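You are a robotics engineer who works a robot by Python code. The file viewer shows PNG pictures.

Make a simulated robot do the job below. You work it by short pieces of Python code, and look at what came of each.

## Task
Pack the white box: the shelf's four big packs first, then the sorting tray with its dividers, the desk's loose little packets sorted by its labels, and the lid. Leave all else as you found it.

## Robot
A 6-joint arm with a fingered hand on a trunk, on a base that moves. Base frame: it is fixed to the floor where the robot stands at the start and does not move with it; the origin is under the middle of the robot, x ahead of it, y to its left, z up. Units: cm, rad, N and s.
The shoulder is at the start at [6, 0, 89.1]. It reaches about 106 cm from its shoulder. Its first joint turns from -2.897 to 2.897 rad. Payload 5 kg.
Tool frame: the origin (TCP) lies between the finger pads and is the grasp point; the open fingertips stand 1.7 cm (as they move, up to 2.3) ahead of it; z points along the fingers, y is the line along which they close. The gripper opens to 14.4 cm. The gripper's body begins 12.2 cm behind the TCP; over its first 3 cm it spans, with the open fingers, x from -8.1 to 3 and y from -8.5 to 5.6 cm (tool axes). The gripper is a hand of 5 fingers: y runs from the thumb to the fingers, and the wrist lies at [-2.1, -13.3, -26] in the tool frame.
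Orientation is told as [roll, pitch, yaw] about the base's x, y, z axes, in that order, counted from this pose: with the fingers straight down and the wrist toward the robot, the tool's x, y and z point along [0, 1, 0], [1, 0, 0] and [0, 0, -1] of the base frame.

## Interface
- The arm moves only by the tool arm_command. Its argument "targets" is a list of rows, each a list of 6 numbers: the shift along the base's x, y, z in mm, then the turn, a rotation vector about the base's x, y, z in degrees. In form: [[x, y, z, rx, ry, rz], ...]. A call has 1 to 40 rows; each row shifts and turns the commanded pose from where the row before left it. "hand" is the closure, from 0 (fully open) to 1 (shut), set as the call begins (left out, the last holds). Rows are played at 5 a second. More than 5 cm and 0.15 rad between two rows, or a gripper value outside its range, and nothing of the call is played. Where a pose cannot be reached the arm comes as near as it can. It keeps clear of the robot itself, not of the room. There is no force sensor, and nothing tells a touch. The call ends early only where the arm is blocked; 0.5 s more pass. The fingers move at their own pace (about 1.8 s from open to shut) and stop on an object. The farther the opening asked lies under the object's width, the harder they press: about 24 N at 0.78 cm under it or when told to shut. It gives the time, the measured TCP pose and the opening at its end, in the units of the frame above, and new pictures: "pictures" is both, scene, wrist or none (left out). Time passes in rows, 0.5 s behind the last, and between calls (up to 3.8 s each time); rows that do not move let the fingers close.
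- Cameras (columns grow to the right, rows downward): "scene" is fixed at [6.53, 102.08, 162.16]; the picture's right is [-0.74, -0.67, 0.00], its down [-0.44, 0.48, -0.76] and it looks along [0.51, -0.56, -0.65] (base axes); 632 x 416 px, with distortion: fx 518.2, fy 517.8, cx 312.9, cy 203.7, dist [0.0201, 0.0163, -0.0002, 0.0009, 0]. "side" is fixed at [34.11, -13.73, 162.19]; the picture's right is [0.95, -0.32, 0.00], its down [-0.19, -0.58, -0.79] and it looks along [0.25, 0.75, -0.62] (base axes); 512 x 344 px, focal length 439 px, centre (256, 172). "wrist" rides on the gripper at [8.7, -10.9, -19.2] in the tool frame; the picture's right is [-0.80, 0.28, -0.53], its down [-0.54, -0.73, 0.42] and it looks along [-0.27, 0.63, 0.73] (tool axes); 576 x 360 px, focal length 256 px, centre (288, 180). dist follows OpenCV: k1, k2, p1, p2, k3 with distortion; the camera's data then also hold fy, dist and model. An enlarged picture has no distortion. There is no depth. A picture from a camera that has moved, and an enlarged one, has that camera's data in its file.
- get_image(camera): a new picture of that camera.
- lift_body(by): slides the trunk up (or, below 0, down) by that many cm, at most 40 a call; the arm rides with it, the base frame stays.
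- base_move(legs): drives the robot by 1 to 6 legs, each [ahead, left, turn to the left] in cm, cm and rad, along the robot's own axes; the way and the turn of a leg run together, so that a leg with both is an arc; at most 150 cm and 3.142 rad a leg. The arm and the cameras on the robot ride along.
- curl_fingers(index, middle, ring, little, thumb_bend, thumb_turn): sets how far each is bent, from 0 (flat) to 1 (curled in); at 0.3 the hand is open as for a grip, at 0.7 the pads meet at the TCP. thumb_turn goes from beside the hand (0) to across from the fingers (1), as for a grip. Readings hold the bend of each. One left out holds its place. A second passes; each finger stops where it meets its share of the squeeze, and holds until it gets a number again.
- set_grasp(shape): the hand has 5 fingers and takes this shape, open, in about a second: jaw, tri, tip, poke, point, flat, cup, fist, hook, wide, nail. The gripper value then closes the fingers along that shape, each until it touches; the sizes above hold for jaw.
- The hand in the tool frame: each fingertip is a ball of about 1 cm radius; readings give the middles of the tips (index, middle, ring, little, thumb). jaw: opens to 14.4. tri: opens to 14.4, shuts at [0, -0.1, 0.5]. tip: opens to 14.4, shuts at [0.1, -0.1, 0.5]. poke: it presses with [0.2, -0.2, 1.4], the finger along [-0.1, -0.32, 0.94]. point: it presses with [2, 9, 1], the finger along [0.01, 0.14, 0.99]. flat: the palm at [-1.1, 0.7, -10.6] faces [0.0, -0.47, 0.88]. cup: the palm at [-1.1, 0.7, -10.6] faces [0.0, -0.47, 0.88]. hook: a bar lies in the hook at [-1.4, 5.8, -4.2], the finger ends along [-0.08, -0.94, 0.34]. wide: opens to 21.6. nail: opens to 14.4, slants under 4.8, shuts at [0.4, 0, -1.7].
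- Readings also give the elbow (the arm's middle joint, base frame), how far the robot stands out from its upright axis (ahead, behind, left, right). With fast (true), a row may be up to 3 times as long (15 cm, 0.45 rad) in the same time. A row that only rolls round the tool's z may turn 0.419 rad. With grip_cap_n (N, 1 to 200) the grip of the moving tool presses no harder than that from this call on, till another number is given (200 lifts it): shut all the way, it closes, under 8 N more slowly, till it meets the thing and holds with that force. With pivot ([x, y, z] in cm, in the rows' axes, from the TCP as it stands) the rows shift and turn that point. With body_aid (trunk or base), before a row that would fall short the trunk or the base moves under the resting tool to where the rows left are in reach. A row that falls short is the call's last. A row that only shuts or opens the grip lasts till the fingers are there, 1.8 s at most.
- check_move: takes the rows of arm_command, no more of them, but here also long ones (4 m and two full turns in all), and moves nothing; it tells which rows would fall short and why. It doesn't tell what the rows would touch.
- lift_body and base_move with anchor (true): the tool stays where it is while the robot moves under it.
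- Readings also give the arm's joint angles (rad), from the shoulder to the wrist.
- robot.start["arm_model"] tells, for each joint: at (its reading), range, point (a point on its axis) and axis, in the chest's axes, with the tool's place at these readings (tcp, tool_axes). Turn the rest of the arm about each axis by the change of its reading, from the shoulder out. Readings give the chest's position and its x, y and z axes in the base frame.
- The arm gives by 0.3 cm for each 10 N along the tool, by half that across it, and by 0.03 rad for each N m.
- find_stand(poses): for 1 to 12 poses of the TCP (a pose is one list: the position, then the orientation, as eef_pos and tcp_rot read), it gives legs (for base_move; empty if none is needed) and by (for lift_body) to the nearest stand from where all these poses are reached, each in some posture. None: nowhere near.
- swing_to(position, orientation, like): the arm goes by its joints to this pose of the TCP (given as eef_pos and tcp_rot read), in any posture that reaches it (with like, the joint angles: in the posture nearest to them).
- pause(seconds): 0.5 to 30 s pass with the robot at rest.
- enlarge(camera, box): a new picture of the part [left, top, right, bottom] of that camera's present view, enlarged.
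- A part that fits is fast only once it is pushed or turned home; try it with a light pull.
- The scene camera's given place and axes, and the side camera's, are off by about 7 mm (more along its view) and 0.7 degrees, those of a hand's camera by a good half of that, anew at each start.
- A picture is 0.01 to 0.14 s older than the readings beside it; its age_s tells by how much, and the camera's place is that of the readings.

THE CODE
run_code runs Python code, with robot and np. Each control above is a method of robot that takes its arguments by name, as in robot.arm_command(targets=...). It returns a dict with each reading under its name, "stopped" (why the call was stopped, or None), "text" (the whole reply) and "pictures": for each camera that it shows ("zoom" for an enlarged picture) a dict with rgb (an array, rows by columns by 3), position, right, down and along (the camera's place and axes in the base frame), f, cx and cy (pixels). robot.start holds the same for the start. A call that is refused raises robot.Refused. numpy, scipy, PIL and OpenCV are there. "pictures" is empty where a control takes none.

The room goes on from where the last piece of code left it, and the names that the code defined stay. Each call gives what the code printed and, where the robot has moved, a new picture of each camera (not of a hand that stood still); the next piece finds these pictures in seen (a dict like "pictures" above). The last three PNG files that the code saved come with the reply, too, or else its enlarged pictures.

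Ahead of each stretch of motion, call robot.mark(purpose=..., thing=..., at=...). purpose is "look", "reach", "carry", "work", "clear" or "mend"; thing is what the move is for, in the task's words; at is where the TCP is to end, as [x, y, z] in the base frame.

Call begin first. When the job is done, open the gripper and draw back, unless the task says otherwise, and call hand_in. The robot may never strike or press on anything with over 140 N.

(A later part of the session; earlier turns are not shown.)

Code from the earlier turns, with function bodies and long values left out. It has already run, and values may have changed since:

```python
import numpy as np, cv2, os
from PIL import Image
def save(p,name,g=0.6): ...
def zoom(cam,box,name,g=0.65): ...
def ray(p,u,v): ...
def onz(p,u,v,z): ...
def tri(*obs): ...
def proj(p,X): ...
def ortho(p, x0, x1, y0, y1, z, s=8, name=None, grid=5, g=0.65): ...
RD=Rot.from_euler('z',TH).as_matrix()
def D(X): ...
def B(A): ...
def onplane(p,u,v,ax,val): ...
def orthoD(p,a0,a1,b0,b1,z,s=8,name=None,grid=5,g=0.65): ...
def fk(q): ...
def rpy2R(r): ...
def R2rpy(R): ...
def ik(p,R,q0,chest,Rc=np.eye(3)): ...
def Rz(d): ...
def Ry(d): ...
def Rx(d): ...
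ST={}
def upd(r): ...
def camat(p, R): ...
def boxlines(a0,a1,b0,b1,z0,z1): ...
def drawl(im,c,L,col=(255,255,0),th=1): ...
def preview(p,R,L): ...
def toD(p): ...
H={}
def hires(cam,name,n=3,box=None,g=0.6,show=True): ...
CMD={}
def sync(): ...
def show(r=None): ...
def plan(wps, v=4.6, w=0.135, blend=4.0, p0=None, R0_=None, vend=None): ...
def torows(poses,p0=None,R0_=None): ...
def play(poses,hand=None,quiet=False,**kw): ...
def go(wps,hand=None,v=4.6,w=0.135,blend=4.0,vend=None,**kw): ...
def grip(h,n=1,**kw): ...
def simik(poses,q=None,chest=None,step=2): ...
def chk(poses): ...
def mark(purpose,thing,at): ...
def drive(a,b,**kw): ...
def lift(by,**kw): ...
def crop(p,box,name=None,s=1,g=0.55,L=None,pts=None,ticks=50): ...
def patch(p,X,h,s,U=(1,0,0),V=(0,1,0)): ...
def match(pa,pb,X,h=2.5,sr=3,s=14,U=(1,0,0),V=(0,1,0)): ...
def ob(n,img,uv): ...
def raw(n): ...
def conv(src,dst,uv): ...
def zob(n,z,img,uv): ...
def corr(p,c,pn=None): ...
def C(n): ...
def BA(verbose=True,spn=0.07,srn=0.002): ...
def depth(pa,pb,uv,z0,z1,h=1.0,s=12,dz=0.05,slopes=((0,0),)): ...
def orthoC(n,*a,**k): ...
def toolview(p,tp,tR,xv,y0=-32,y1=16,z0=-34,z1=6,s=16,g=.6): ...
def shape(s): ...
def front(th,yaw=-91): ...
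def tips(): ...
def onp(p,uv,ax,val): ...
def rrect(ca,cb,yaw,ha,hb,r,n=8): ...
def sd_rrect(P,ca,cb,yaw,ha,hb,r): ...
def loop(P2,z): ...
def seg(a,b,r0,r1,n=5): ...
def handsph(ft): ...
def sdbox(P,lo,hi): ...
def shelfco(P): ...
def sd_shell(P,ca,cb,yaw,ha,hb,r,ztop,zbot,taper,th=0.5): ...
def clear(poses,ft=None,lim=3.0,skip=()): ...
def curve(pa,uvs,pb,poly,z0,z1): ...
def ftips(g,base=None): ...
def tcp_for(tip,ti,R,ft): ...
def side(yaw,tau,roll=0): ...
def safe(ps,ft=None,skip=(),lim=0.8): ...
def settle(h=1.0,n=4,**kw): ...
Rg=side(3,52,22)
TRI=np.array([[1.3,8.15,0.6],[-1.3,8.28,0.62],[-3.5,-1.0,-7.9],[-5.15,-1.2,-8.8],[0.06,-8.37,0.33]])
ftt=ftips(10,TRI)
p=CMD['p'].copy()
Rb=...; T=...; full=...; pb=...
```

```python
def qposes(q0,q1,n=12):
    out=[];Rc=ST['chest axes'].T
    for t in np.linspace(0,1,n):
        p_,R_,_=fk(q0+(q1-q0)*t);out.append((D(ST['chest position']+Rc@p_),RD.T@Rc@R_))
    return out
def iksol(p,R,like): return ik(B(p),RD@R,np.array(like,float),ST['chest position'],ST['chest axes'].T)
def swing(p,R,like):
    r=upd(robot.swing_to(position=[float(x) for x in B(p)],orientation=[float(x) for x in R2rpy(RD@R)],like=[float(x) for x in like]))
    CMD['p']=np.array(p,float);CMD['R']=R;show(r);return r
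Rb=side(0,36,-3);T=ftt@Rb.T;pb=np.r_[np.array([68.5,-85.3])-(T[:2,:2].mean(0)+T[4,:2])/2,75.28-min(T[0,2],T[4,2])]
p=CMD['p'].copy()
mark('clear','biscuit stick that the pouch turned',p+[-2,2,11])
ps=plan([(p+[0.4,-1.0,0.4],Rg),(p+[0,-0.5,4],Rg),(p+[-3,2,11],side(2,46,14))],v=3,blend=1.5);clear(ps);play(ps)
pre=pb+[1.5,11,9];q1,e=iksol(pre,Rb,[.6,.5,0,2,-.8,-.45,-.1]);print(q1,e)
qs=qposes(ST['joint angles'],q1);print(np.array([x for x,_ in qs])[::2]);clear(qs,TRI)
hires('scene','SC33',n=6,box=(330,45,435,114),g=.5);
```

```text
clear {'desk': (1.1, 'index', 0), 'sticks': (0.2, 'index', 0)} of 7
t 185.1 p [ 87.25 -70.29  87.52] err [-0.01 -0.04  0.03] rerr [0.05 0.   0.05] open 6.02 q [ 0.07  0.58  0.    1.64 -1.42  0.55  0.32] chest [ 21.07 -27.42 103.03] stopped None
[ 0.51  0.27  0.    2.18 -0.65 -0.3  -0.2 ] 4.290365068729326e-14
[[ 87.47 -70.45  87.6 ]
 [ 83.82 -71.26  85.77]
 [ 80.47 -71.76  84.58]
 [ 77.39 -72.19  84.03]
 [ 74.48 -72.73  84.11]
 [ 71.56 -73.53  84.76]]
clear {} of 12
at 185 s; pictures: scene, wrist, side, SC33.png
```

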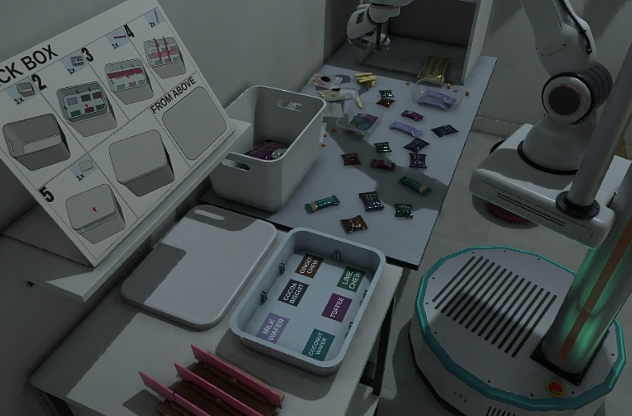

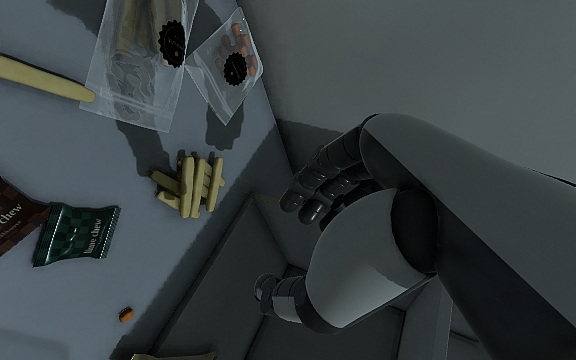

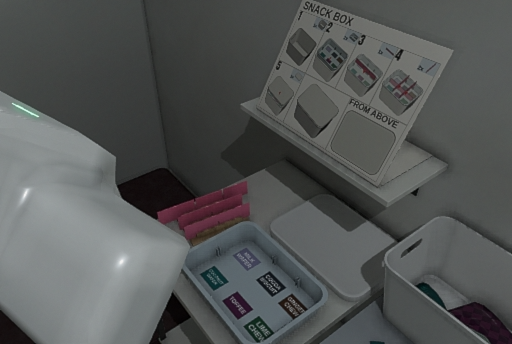

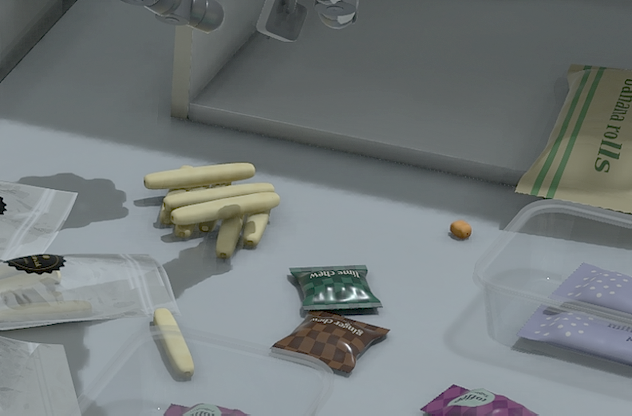

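```python
mark('reach','big pack: banana rolls, lower shelf',pb)
shape('tri');swing(pre,Rb,q1)
ps=plan([(pb+[0,1.5,4],Rb),(pb,Rb)],v=3,blend=2.5);simik(ps);safe(ps,ftt,skip=('sh_bot',))
play(ps,hand=0.305);print(tips()[[0,1,4]])
hires('wrist','W34',n=2,g=.45);hires('scene','SC34',n=6,box=(385,30,490,99),g=.5);
```

```text
[[1.24, 7.97, 0.51], [-1.18, 8.11, 0.59], [-3.61, -0.95, -7.28], [-5.21, -1.25, -8.09], [0.0, -8.19, 0.23]] 13.74
t 188.1 p [ 69.99 -74.24  85.22] err [-0.03 -0.2  -0.05] rerr [ 0.17 -0.15 -0.07] open 14.21 q [ 0.51  0.28  0.    2.17 -0.66 -0.3  -0.18] chest [ 21.01 -27.3  103.07] stopped None
ik err 0.0 maxstep [0.07 0.12 0.   0.1  0.09 0.05 0.07] 
 end [ 0.68  0.62  0.    1.91 -0.77 -0.46 -0.13] min [ 0.52  0.3   0.    1.91 -0.85 -0.46 -0.18] max [ 0.68  0.62  0.    2.15 -0.68 -0.32 -0.06]
clear {'sh_near': (1.7, 'wrist', 7), 'desk': (1.3, 'index', 7)} of 8
t 190.5 p [ 68.53 -85.06  76.27] err [ 0.01 -0.01 -0.  ] rerr [ 0.17 -0.15 -0.3 ] open 10.12 q [ 0.68  0.62  0.    1.91 -0.78 -0.45 -0.12] chest [ 21.   -27.34 103.07] stopped None
[[ 74.56 -84.33  75.37]
 [ 74.51 -86.27  76.73]
 [ 62.44 -85.5   75.71]]
at 191 s; pictures: scene, wrist, side, W34.png, SC34.png
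```

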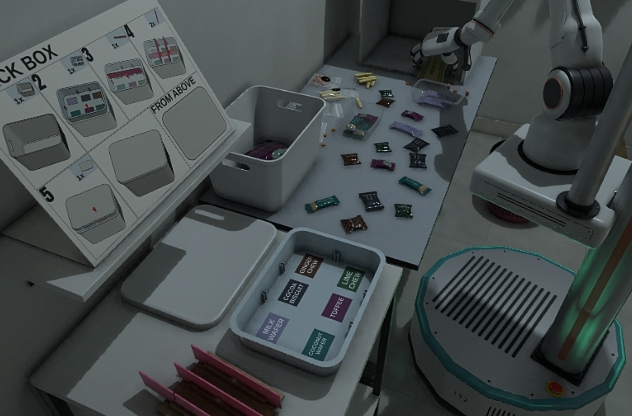

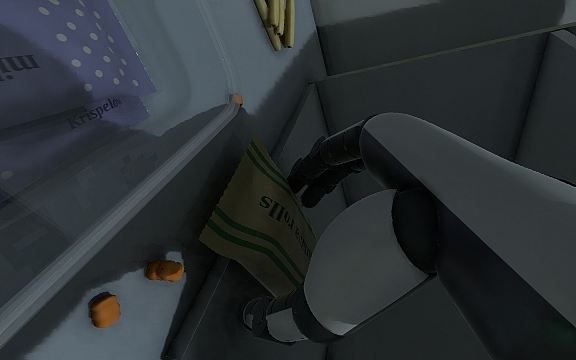

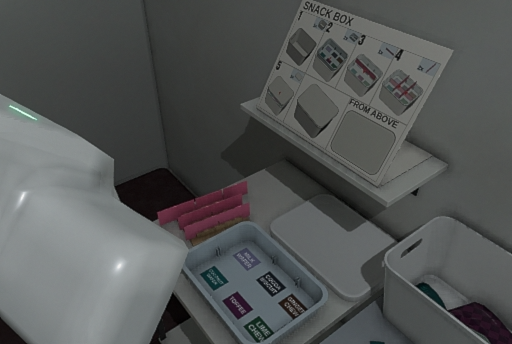

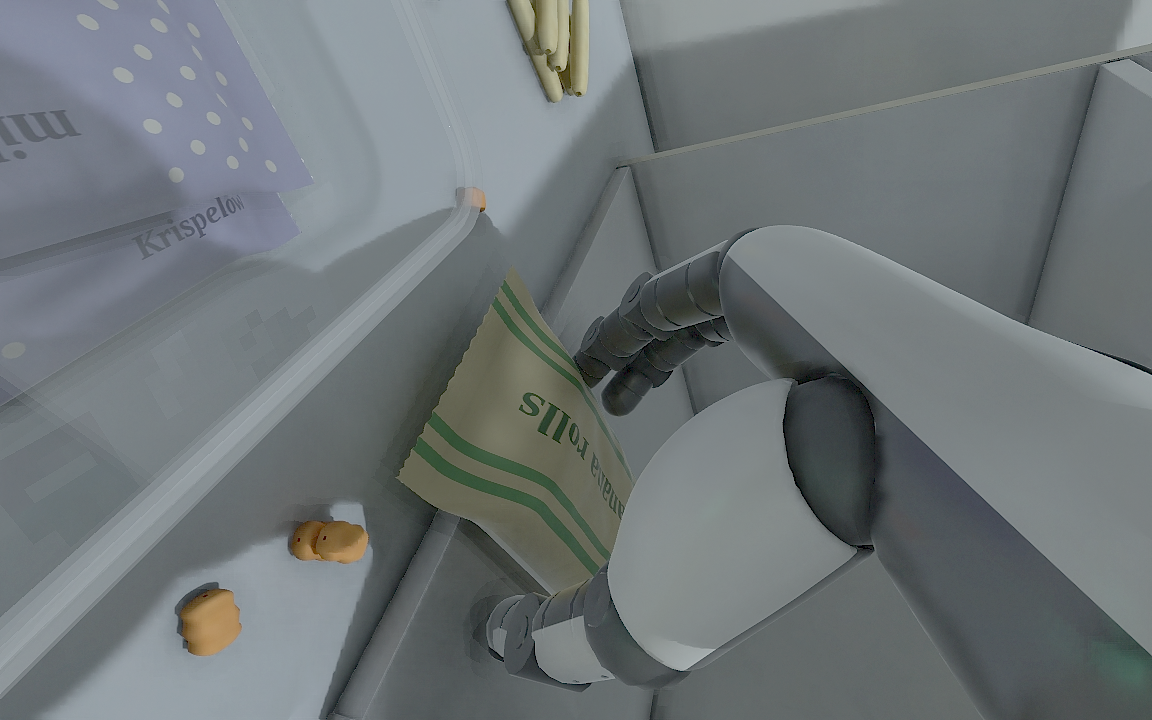

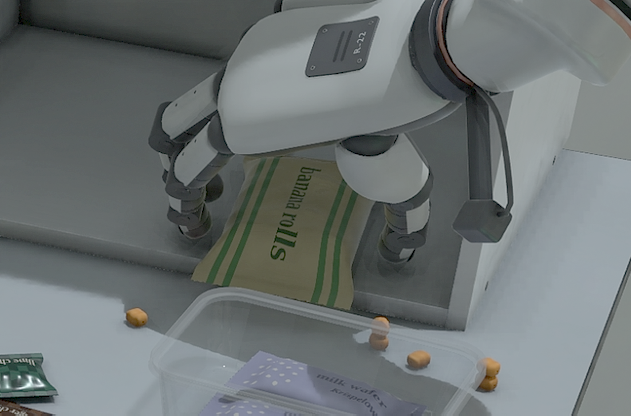

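```python
p=CMD['p'].copy()
play([(p+[0,0,0.03],Rb)]*9,hand=1.0,grip_cap_n=15);print(ST['fingertips'])
mark('carry','big pack: banana rolls, lower shelf',(101,-3,81))
ps=plan([(p+[0.3,0.8,3],Rb)],v=1.0);safe(ps,skip=('sh_bot',));play(ps);print(ST['fingertips'])
hires('wrist','W35',n=2,g=.45);hires('scene','SC35',n=6,box=(385,30,490,99),g=.5);
```

```text
t 193.8 p [ 68.6  -84.98  76.58] err [0.07 0.06 0.28] rerr [ 0.07 -0.38 -0.14] open 3.94 q [ 0.68  0.62  0.    1.91 -0.77 -0.46 -0.12] chest [ 21.   -27.32 103.07] stopped None
[[ 1.16  3.19  0.61]
 [-1.14  2.2   0.53]
 [-3.53 -1.03 -7.76]
 [-5.23 -1.15 -8.78]
 [-0.02 -3.73  0.33]]
clear {'desk': (1.7, 'index', 0), 'sh_near': (1.8, 'wrist', 0)} of 6
t 195.6 p [ 68.78 -84.25  79.29] err [-0.05 -0.01  0.02] rerr [ 0.23 -0.09 -0.24] open 2.32 q [ 0.66  0.55  0.    1.93 -0.87 -0.41 -0.04] chest [ 21.01 -27.34 103.06] stopped None
[[ 1.23  1.17  0.49]
 [-1.25  1.39  0.31]
 [-3.47 -0.99 -8.21]
 [-5.04 -1.1  -9.14]
 [ 0.09 -2.37  0.33]]
at 198 s; pictures: scene, wrist, side, W35.png, SC35.png
```

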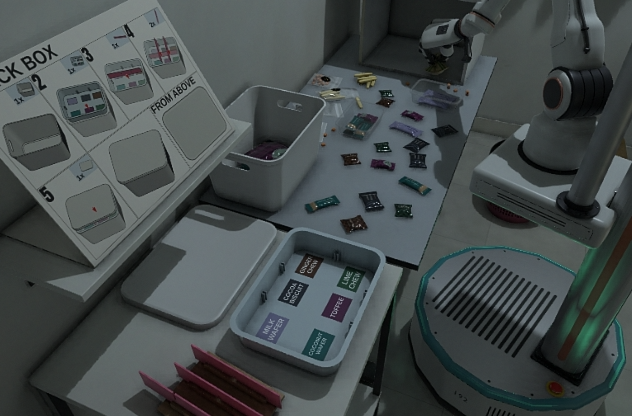

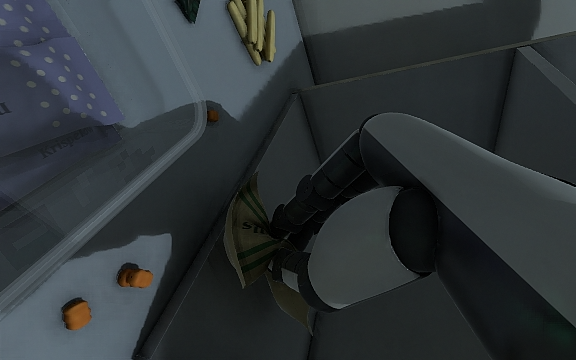

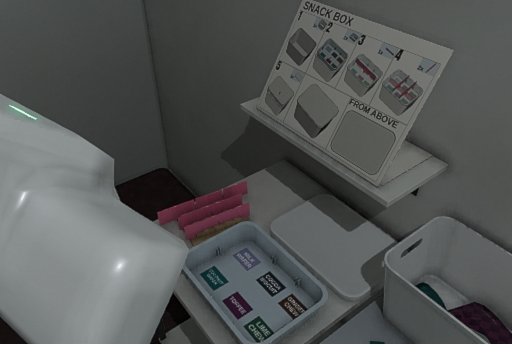

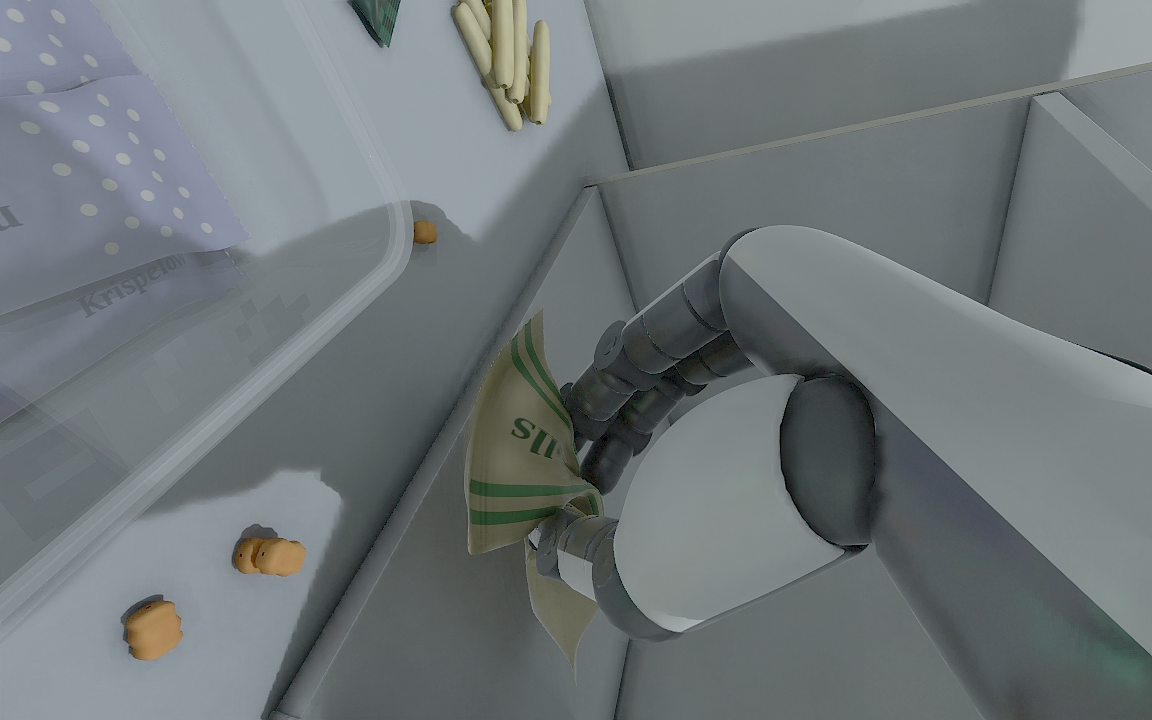

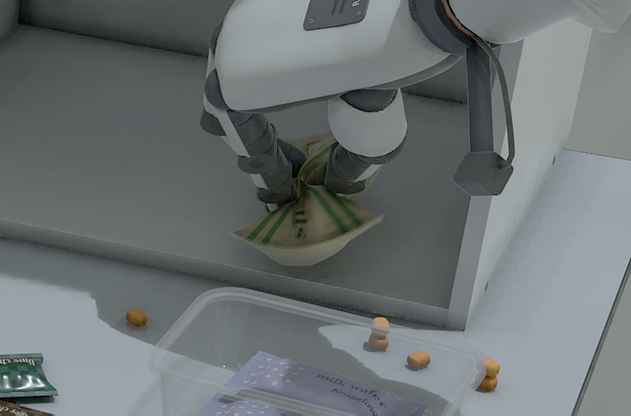

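```python
ps=plan([((70,-80.5,83.5),side(0,36,-3)),((73,-68,93),side(0,36,-3))],v=3,blend=4,vend=1.5);simik(ps);safe(ps);play(ps);print(ST['fingertips'])
Rp=side(0,18);top=np.array([98,-4,102.]);q1,e=iksol(top,Rp,[-.8,.5,0,1.4,-.9,.8,.5]);print(q1,e)
qs=qposes(ST['joint angles'],q1);print(np.array([x for x,_ in qs])[::2]);clear(qs)
hires('wrist','W36',n=2,g=.5);hires('scene','SC36',n=5,box=(360,0,486,83),g=.5);
```

```text
ik err 0.0 maxstep [0.09 0.13 0.   0.08 0.15 0.11 0.15] 
 end [ 0.35  0.08  0.    2.19 -1.06 -0.07  0.21] min [ 0.35  0.08  0.    1.95 -1.06 -0.4  -0.05] max [ 0.65  0.52  0.    2.19 -0.86 -0.07  0.21]
clear {} of 9
t 203.7 p [ 73.12 -68.03  92.98] err [ 0.12 -0.03 -0.02] rerr [-0.   -0.04 -0.2 ] open 0.02 q [ 0.35  0.08  0.    2.18 -1.05 -0.06  0.2 ] chest [ 21.01 -27.28 103.06] stopped None
[[  1.15   0.1    0.46]
 [ -1.17   0.44   0.53]
 [ -3.5   -0.63  -9.22]
 [ -5.24  -0.82 -10.02]
 [ -0.31  -1.71   0.35]]
[-0.82  0.66  0.    1.04 -0.96  1.23  0.26] 3.106411353220259e-14
[[ 73.19 -68.06  92.98]
 [ 83.04 -63.37  95.69]
 [ 91.78 -54.86  98.03]
 [ 98.2  -42.95  99.85]
 [101.28 -28.4  101.1 ]
 [100.23 -12.26 101.81]]
clear {'wall': (3.0, 'middle', 9)} of 12
at 206 s; pictures: scene, wrist, side, W36.png, SC36.png
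```

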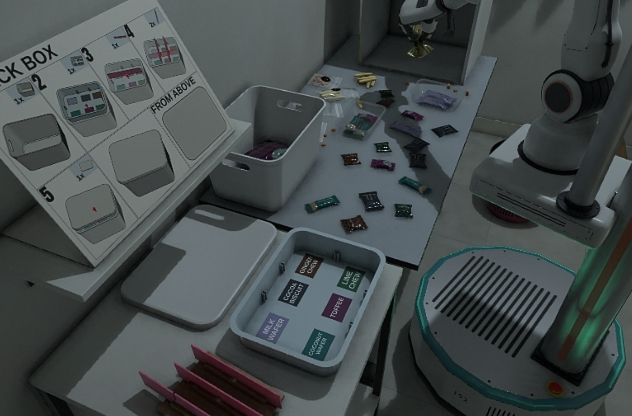

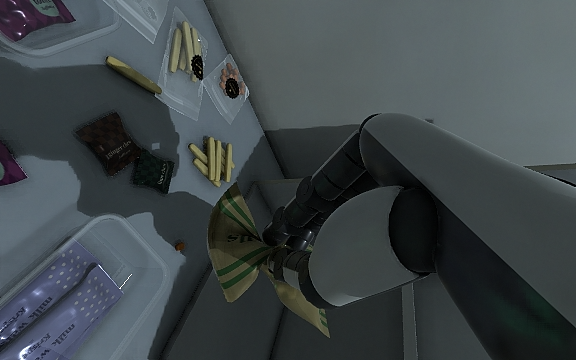

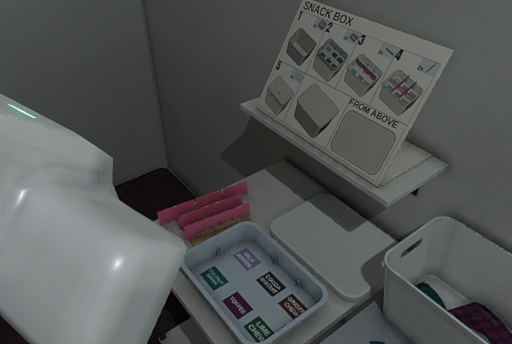

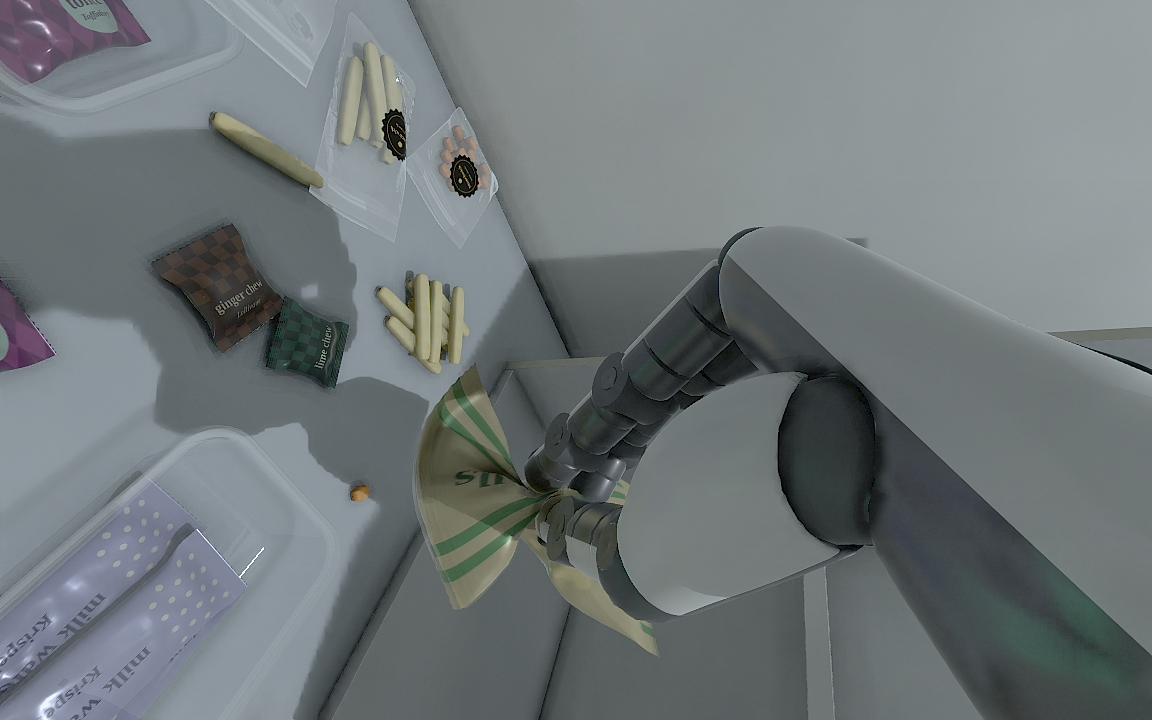

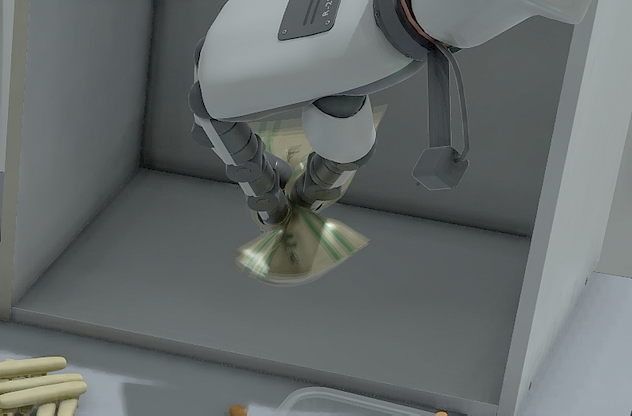

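```python
Rp=side(6,14,-10);pp=np.array([100.3,-3.2,81.5])
mid=np.array([86,-36,103.]);Rm=side(0,22,-3);q1,e=iksol(mid,Rm,[-.3,.3,0,1.6,-.9,.6,.3]);qs=qposes(ST['joint angles'],q1);safe(qs)
ps=plan([(pp+[-2,-4,20],Rp),(pp+[0,0,10],Rp),(pp,Rp)],v=4,blend=6,p0=mid,R0_=Rm);simik(ps,q=q1);safe(ps,lim=1.2);safe(ps[-3:],ftips(5),lim=0.7)
swing(mid,Rm,q1);play(ps);print(ST['fingertips'])
hires('wrist','W37',n=2,g=.5);
```

```text
clear {} of 12
ik err 0.0 maxstep [0.1  0.13 0.   0.13 0.15 0.07 0.23] 
 end [-0.79  0.76  0.    1.46 -1.35  0.53  1.13] min [-0.79  0.04  0.    1.43 -1.35  0.53  0.15] max [-0.37  0.76  0.    1.9  -0.78  0.7   1.13]
clear {} of 16
clear {'wall': (2.4, 'middle', 0), 'box': (0.6, 'middle', 2)} of 3
Traceback (most recent call last):
  File "code82", line 4, in <module>
    ps=plan([(pp+[-2,-4,20],Rp),(pp+[0,0,10],Rp),(pp,Rp)],v=4,blend=6,p0=mid,R0_=Rm);simik(ps,q=q1);safe(ps,lim=1.2);safe(ps[-3:],ftips(5),lim=0.7)
                                                                                                                     ~~~~^^^^^^^^^^^^^^^^^^^^^^^^^^
  File "code42", line 4, in safe
    if bad: raise RuntimeError('too close %s'%bad)
            ^^^^^^^^^^^^^^^^^^^^^^^^^^^^^^^^^^^^^^
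RuntimeError: too close {'box': (0.6, 'middle', 2)}
at 206 s; pictures: none, as the robot has not moved
```

```python
pp=np.array([99.5,-3.2,81.5])
ps=plan([(pp+[-2,-4,20],Rp),(pp+[0,0,10],Rp),(pp,Rp)],v=4,blend=6,p0=mid,R0_=Rm);safe(ps,lim=1.2);safe(ps[-3:],ftips(5),lim=0.7)
swing(mid,Rm,q1);play(ps);print(ST['fingertips'])
hires('wrist','W37',n=2,g=.5);
```

```text
clear {} of 16
clear {'box': (1.4, 'middle', 2)} of 3
Traceback (most recent call last):
  File "code83", line 4, in <module>
    swing(mid,Rm,q1);play(ps);print(ST['fingertips'])
    ~~~~~^^^^^^^^^^^
  File "code78", line 9, in swing
    r=upd(robot.swing_to(position=[float(x) for x in B(p)],orientation=[float(x) for x in R2rpy(RD@R)],like=[float(x) for x in like]))
          ~~~~~~~~~~~~~~^^^^^^^^^^^^^^^^^^^^^^^^^^^^^^^^^^^^^^^^^^^^^^^^^^^^^^^^^^^^^^^^^^^^^^^^^^^^^^^^^^^^^^^^^^^^^^^^^^^^^^^^^^^^^
Refused: it found no way there; nothing moved
at 209 s; pictures: scene, wrist, side
```

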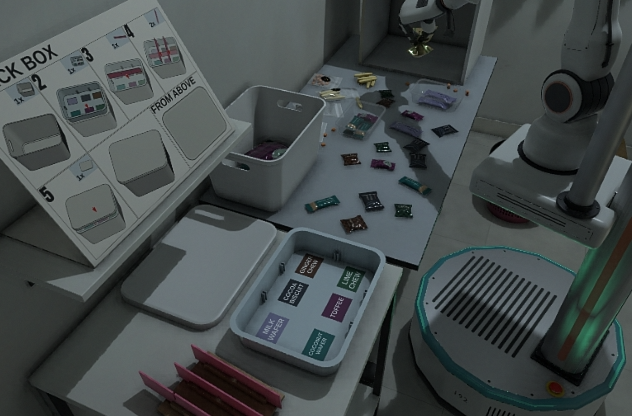

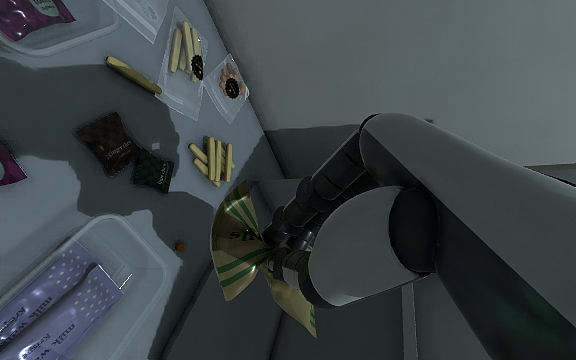

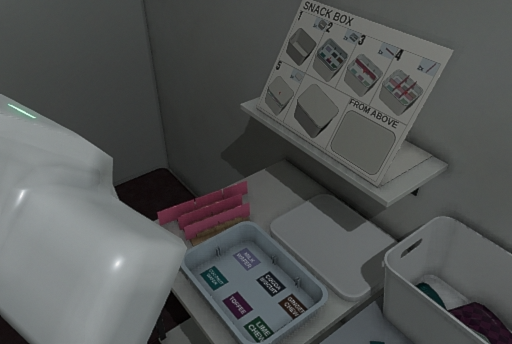

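```python
qs=qposes(ST['joint angles'],q1,n=5)
ps=plan([(x,R) for x,R in qs[1:-1]]+[(mid,Rm),(pp+[-2,-4,20],Rp),(pp+[0,0,10],Rp),(pp,Rp)],v=4,blend=6)
o=simik(ps,step=1);print(o[:,4:].T);safe(ps,lim=1.2);print(robot.check_move(targets=torows(ps))['text'])
```

```text
ik err 0.0 maxstep [0.08 0.07 0.   0.07 0.23 0.08 0.21] 
 end [-0.8   0.74  0.    1.49 -1.38  0.53  1.16] min [-0.8   0.03  0.    1.46 -1.38 -0.03  0.07] max [ 0.32  0.74  0.    2.18 -0.79  0.7   1.16]
[[-1.12 -0.89 -0.95 -0.93 -0.91 -0.88 -0.85 -0.83 -0.8  -0.79 -0.8  -0.82 -0.85 -0.87 -0.89 -0.91 -0.92 -0.94 -0.97 -1.03 -1.11 -1.19 -1.28 -1.34 -1.38 -1.38]
 [-0.03  0.03  0.11  0.19  0.27  0.34  0.42  0.49  0.55  0.61  0.65  0.66  0.67  0.67  0.68  0.69  0.7   0.7   0.68  0.65  0.62  0.58  0.55  0.54  0.53  0.53]
 [ 0.28  0.07  0.16  0.16  0.15  0.15  0.14  0.14  0.13  0.14  0.18  0.24  0.3   0.36  0.4   0.44  0.48  0.52  0.59  0.69  0.8   0.92  1.03  1.12  1.16  1.16]]
clear {} of 25
every row is in reach
fingertips at the last pose, as now bent (base frame): [[94.9, 30.4, 80.8], [96.1, 28.4, 81.4], [93.6, 27.4, 91.1], [94.0, 25.9, 92.2], [93.8, 28.4, 80.9]]
at 213 s; pictures: scene, wrist, side
```

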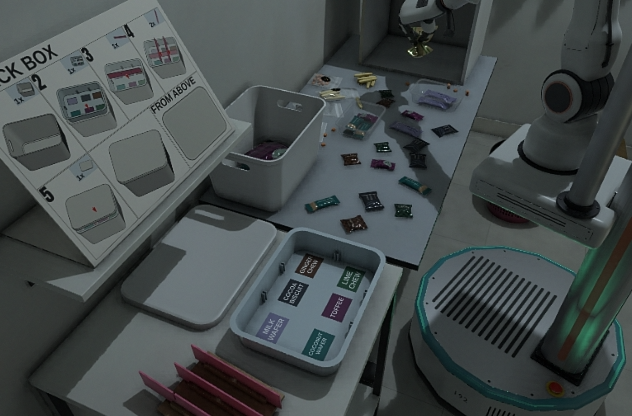

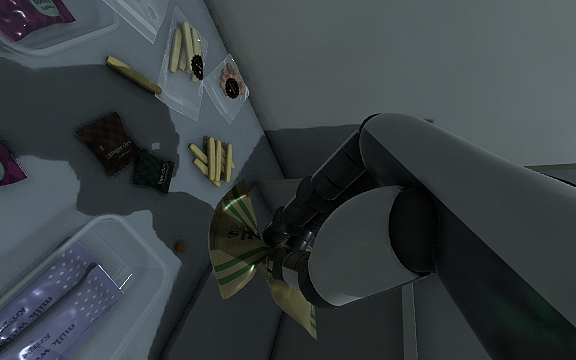

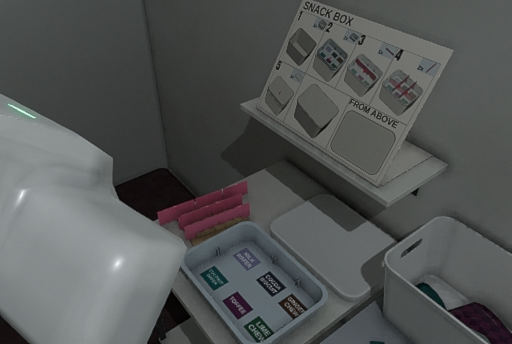

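```python
play(ps);print(ST['fingertips'])
hires('wrist','W37',n=2,g=.5);
```

```text
t 223.7 p [99.53 -3.16 81.54] err [0.03 0.04 0.04] rerr [-0.4   0.01  0.11] open 0.02 q [-0.8   0.73  0.    1.5  -1.38  0.53  1.15] chest [ 21.03 -27.14 103.02] stopped None
[[  1.18   0.21   0.59]
 [ -1.15   0.49   0.56]
 [ -3.5   -0.63  -9.22]
 [ -5.24  -0.82 -10.02]
 [ -0.1   -1.69   0.37]]
at 224 s; pictures: scene, wrist, side, W37.png
```

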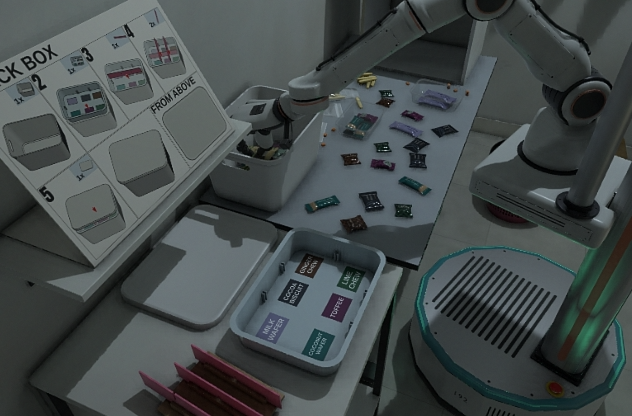

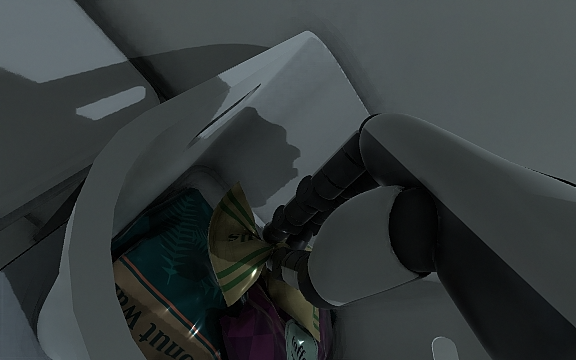

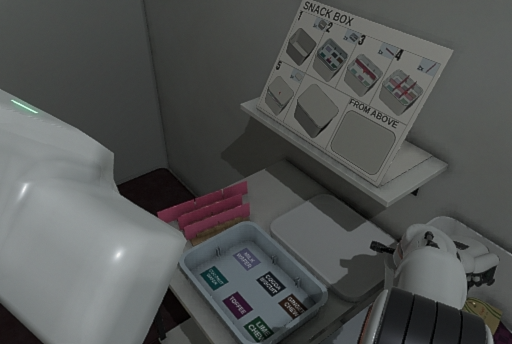

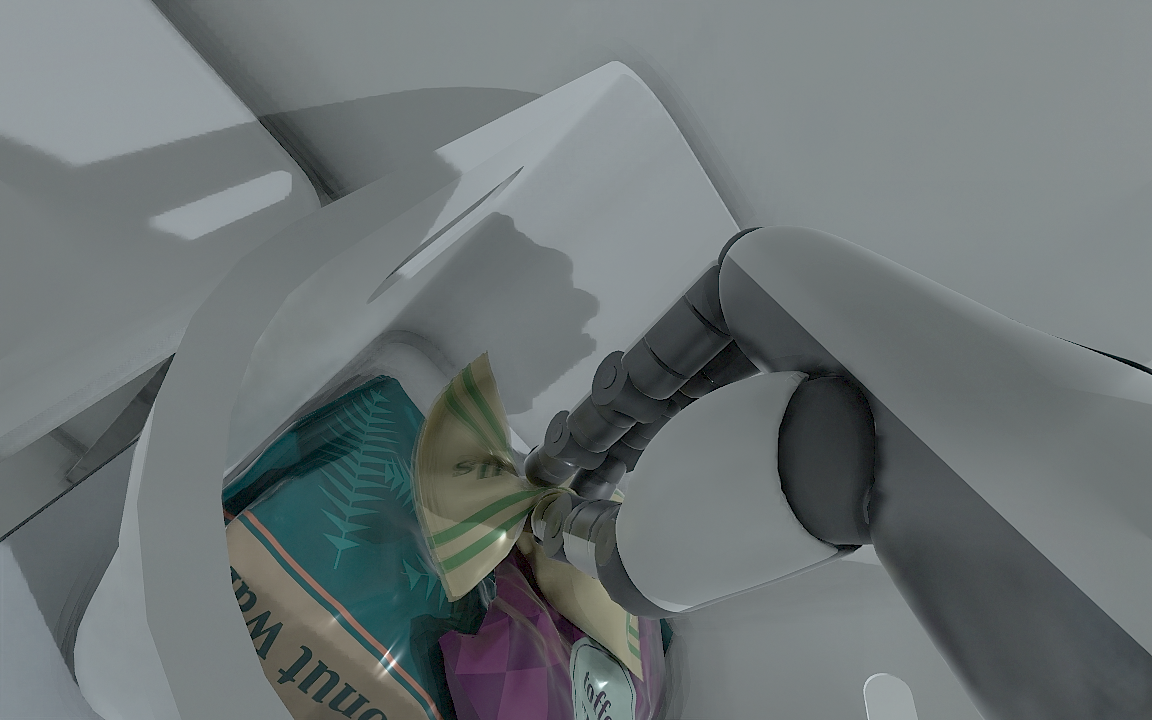

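```python
ps=plan([(pp+[0,2,-0.7],side(6,10,-10))],v=2);safe(ps,lim=1.0);safe(ps[-1:],ftips(5),lim=0.7);play(ps)
mark('clear','big pack: banana rolls, lower shelf',(91,-5,99))
grip(0.66,n=2)
ps=plan([(pp+[-0.3,1,8],side(6,10,-10)),((93,-7,99),side(0,0,3))],v=3.5);safe(ps);play(ps)
hires('wrist','W38',n=3);hires('scene','SC38',n=4,box=(190,70,348,174),show=False);hires('side','SD38',n=4,box=(384,200,512,344));
```

```text
clear {} of 3
clear {'box': (1.3, 'middle', 0)} of 1
t 229.0 p [99.5  -1.21 80.81] err [-0.   -0.01  0.01] rerr [ 0.1   0.18 -0.2 ] open 0.02 q [-0.8   0.75  0.    1.48 -1.33  0.47  1.2 ] chest [ 21.04 -27.14 103.02] stopped None
t 230.4 p [99.49 -1.24 80.82] err [-0.01 -0.04  0.02] rerr [ 0.16  0.19 -0.2 ] open 4.89 q [-0.8   0.75  0.    1.48 -1.33  0.47  1.2 ] chest [ 21.03 -27.14 103.02] stopped None
clear {'box': (1.5, 'middle', 0)} of 9
t 232.7 p [92.99 -6.93 98.99] err [-0.01  0.07 -0.01] rerr [0.06 0.09 0.31] open 4.89 q [-0.68  0.4   0.    1.46 -0.51  0.85  0.28] chest [ 21.01 -27.17 103.02] stopped None
at 233 s; pictures: scene, wrist, side, W38.png, SD38.png
```

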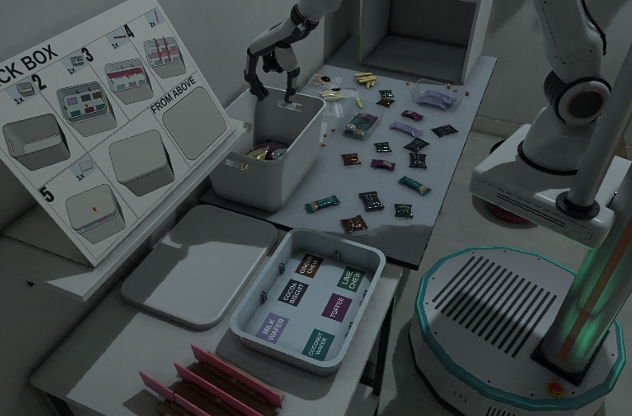

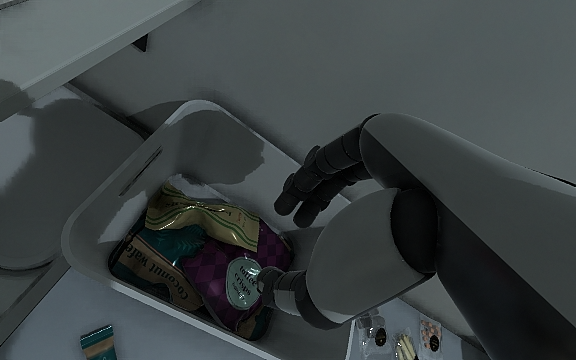

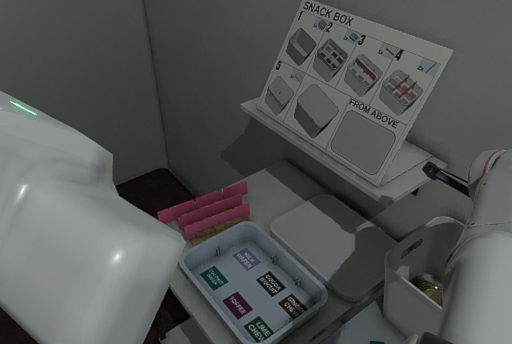

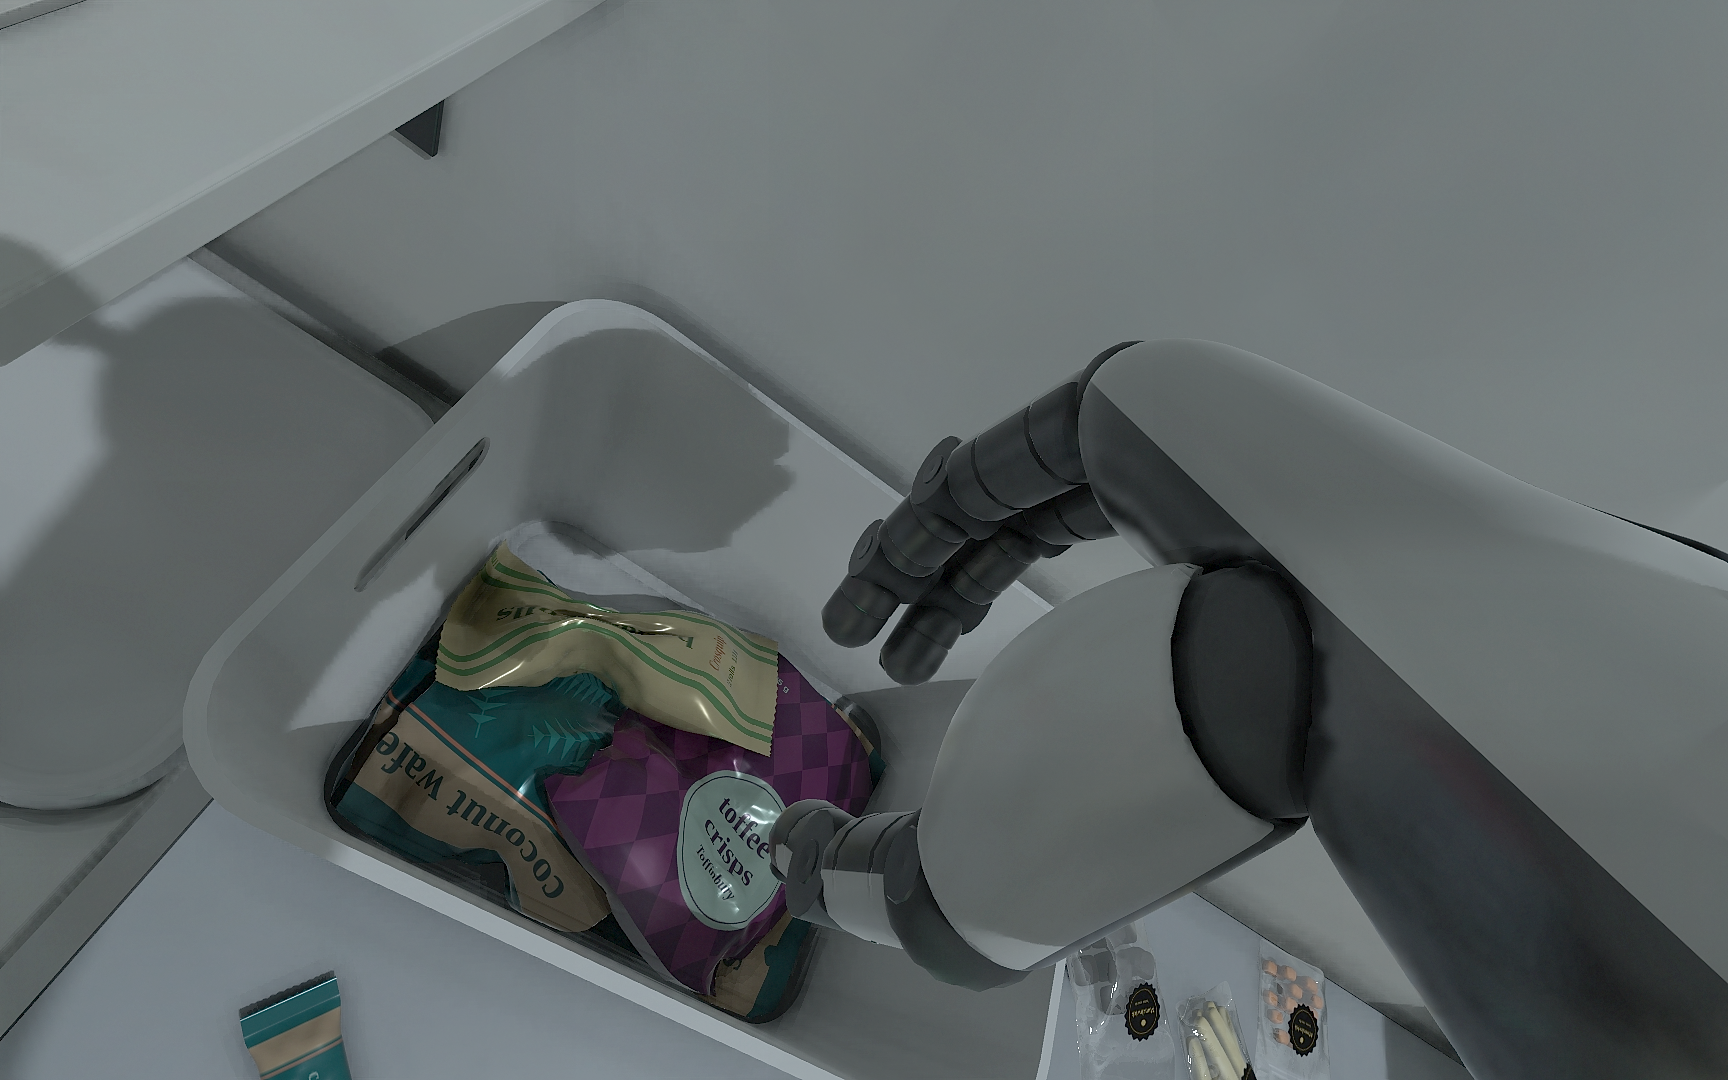

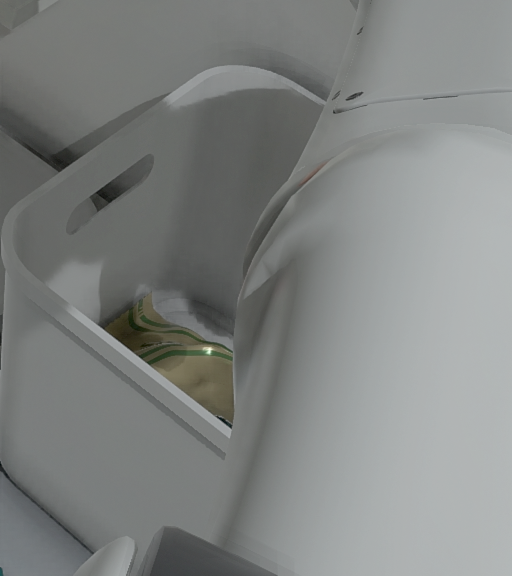

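```python
crop(H['SC38'],(190,250,450,400),'c38',s=3,g=.5);
for z in(79.0,):
    ims=[orthoC(n,52,84,10,50,z,s=16,grid=2) for n in('SC0','SD0','W1','W0')]
    Image.fromarray(np.vstack([np.hstack(ims[:2]),np.hstack(ims[2:])])).save('o.png')
```

```text
at 233 s; pictures: c38.png, o.png
```

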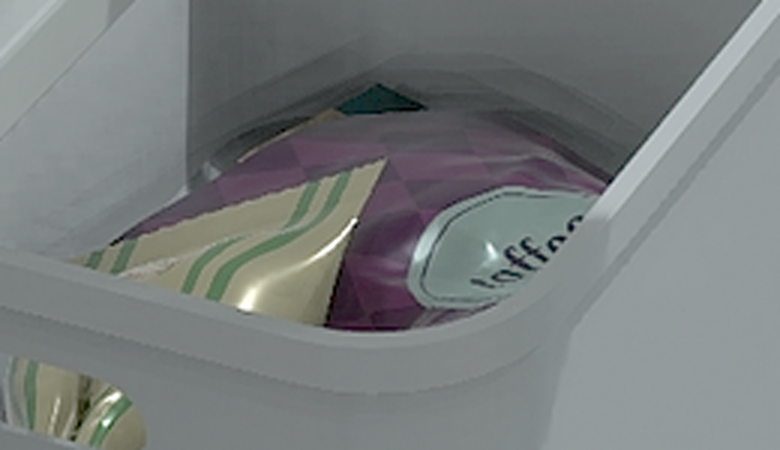

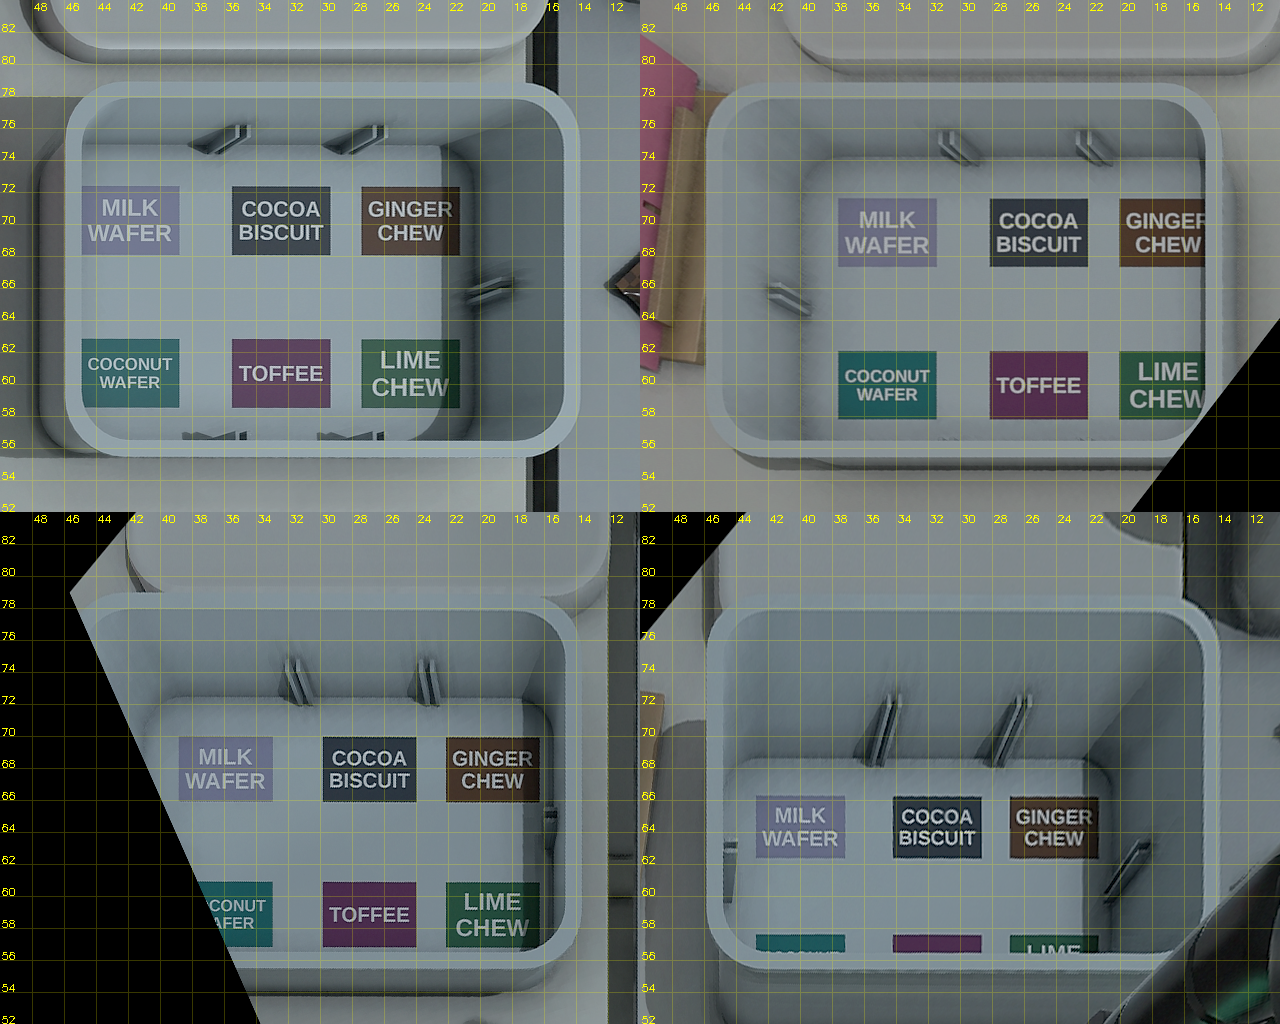

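```python
print(tri((C('c38'),387,158),(C('W38'),771,756)))
def vview(p,ax,val,u0,u1,z0,z1,s=40,g=.6,grid=1):
    us=np.arange(u1,u0,-1/s);zs=np.arange(z1,z0,-1/s);U,Zz=np.meshgrid(us,zs)
    P=np.zeros((U.size,3));P[:,ax]=val;P[:,1-ax]=U.ravel();P[:,2]=Zz.ravel()
    uv=proj(p,P).reshape(U.shape+(2,)).astype(np.float32)
    im=cv2.remap(p['rgb'],uv[...,0],uv[...,1],cv2.INTER_CUBIC);im=(255*(im/255.)**g).astype(np.uint8);ov=im.copy()
    for u in np.arange(np.ceil(u0),u1,grid):cv2.line(ov,(int((u1-u)*s),0),(int((u1-u)*s),im.shape[0]),(255,255,0),1)
    for z in np.arange(np.ceil(z0),z1,grid):cv2.line(ov,(0,int((z1-z)*s)),(im.shape[1],int((z1-z)*s)),(255,255,0),1)
    im=cv2.addWeighted(im,.85,ov,.15,0)
    for u in np.arange(np.ceil(u0),u1,grid):cv2.putText(im,'%g'%u,(int((u1-u)*s),10),0,.35,(255,255,0),1)
    for z in np.arange(np.ceil(z0),z1,grid):cv2.putText(im,'%g'%z,(0,int((z1-z)*s)),0,.35,(255,255,0),1)
    return im
ims=[vview(C(n),0,76.75,21,37,72.5,80,s=40) for n in('SC0','SD0','W1','W0')]
Image.fromarray(np.vstack([np.hstack(ims[:2]),np.hstack(ims[2:])])).save('o.png')
hires('scene','SCt',n=6,box=(222,290,400,385),g=.55);
crop(H['W0'],(610,170,810,370),'o2',s=4,g=.5);
```

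```text
(array([ 97.89, -11.45,  79.98]), [0.02, 0.02])
at 233 s; pictures: o.png, SCt.png, o2.png
```

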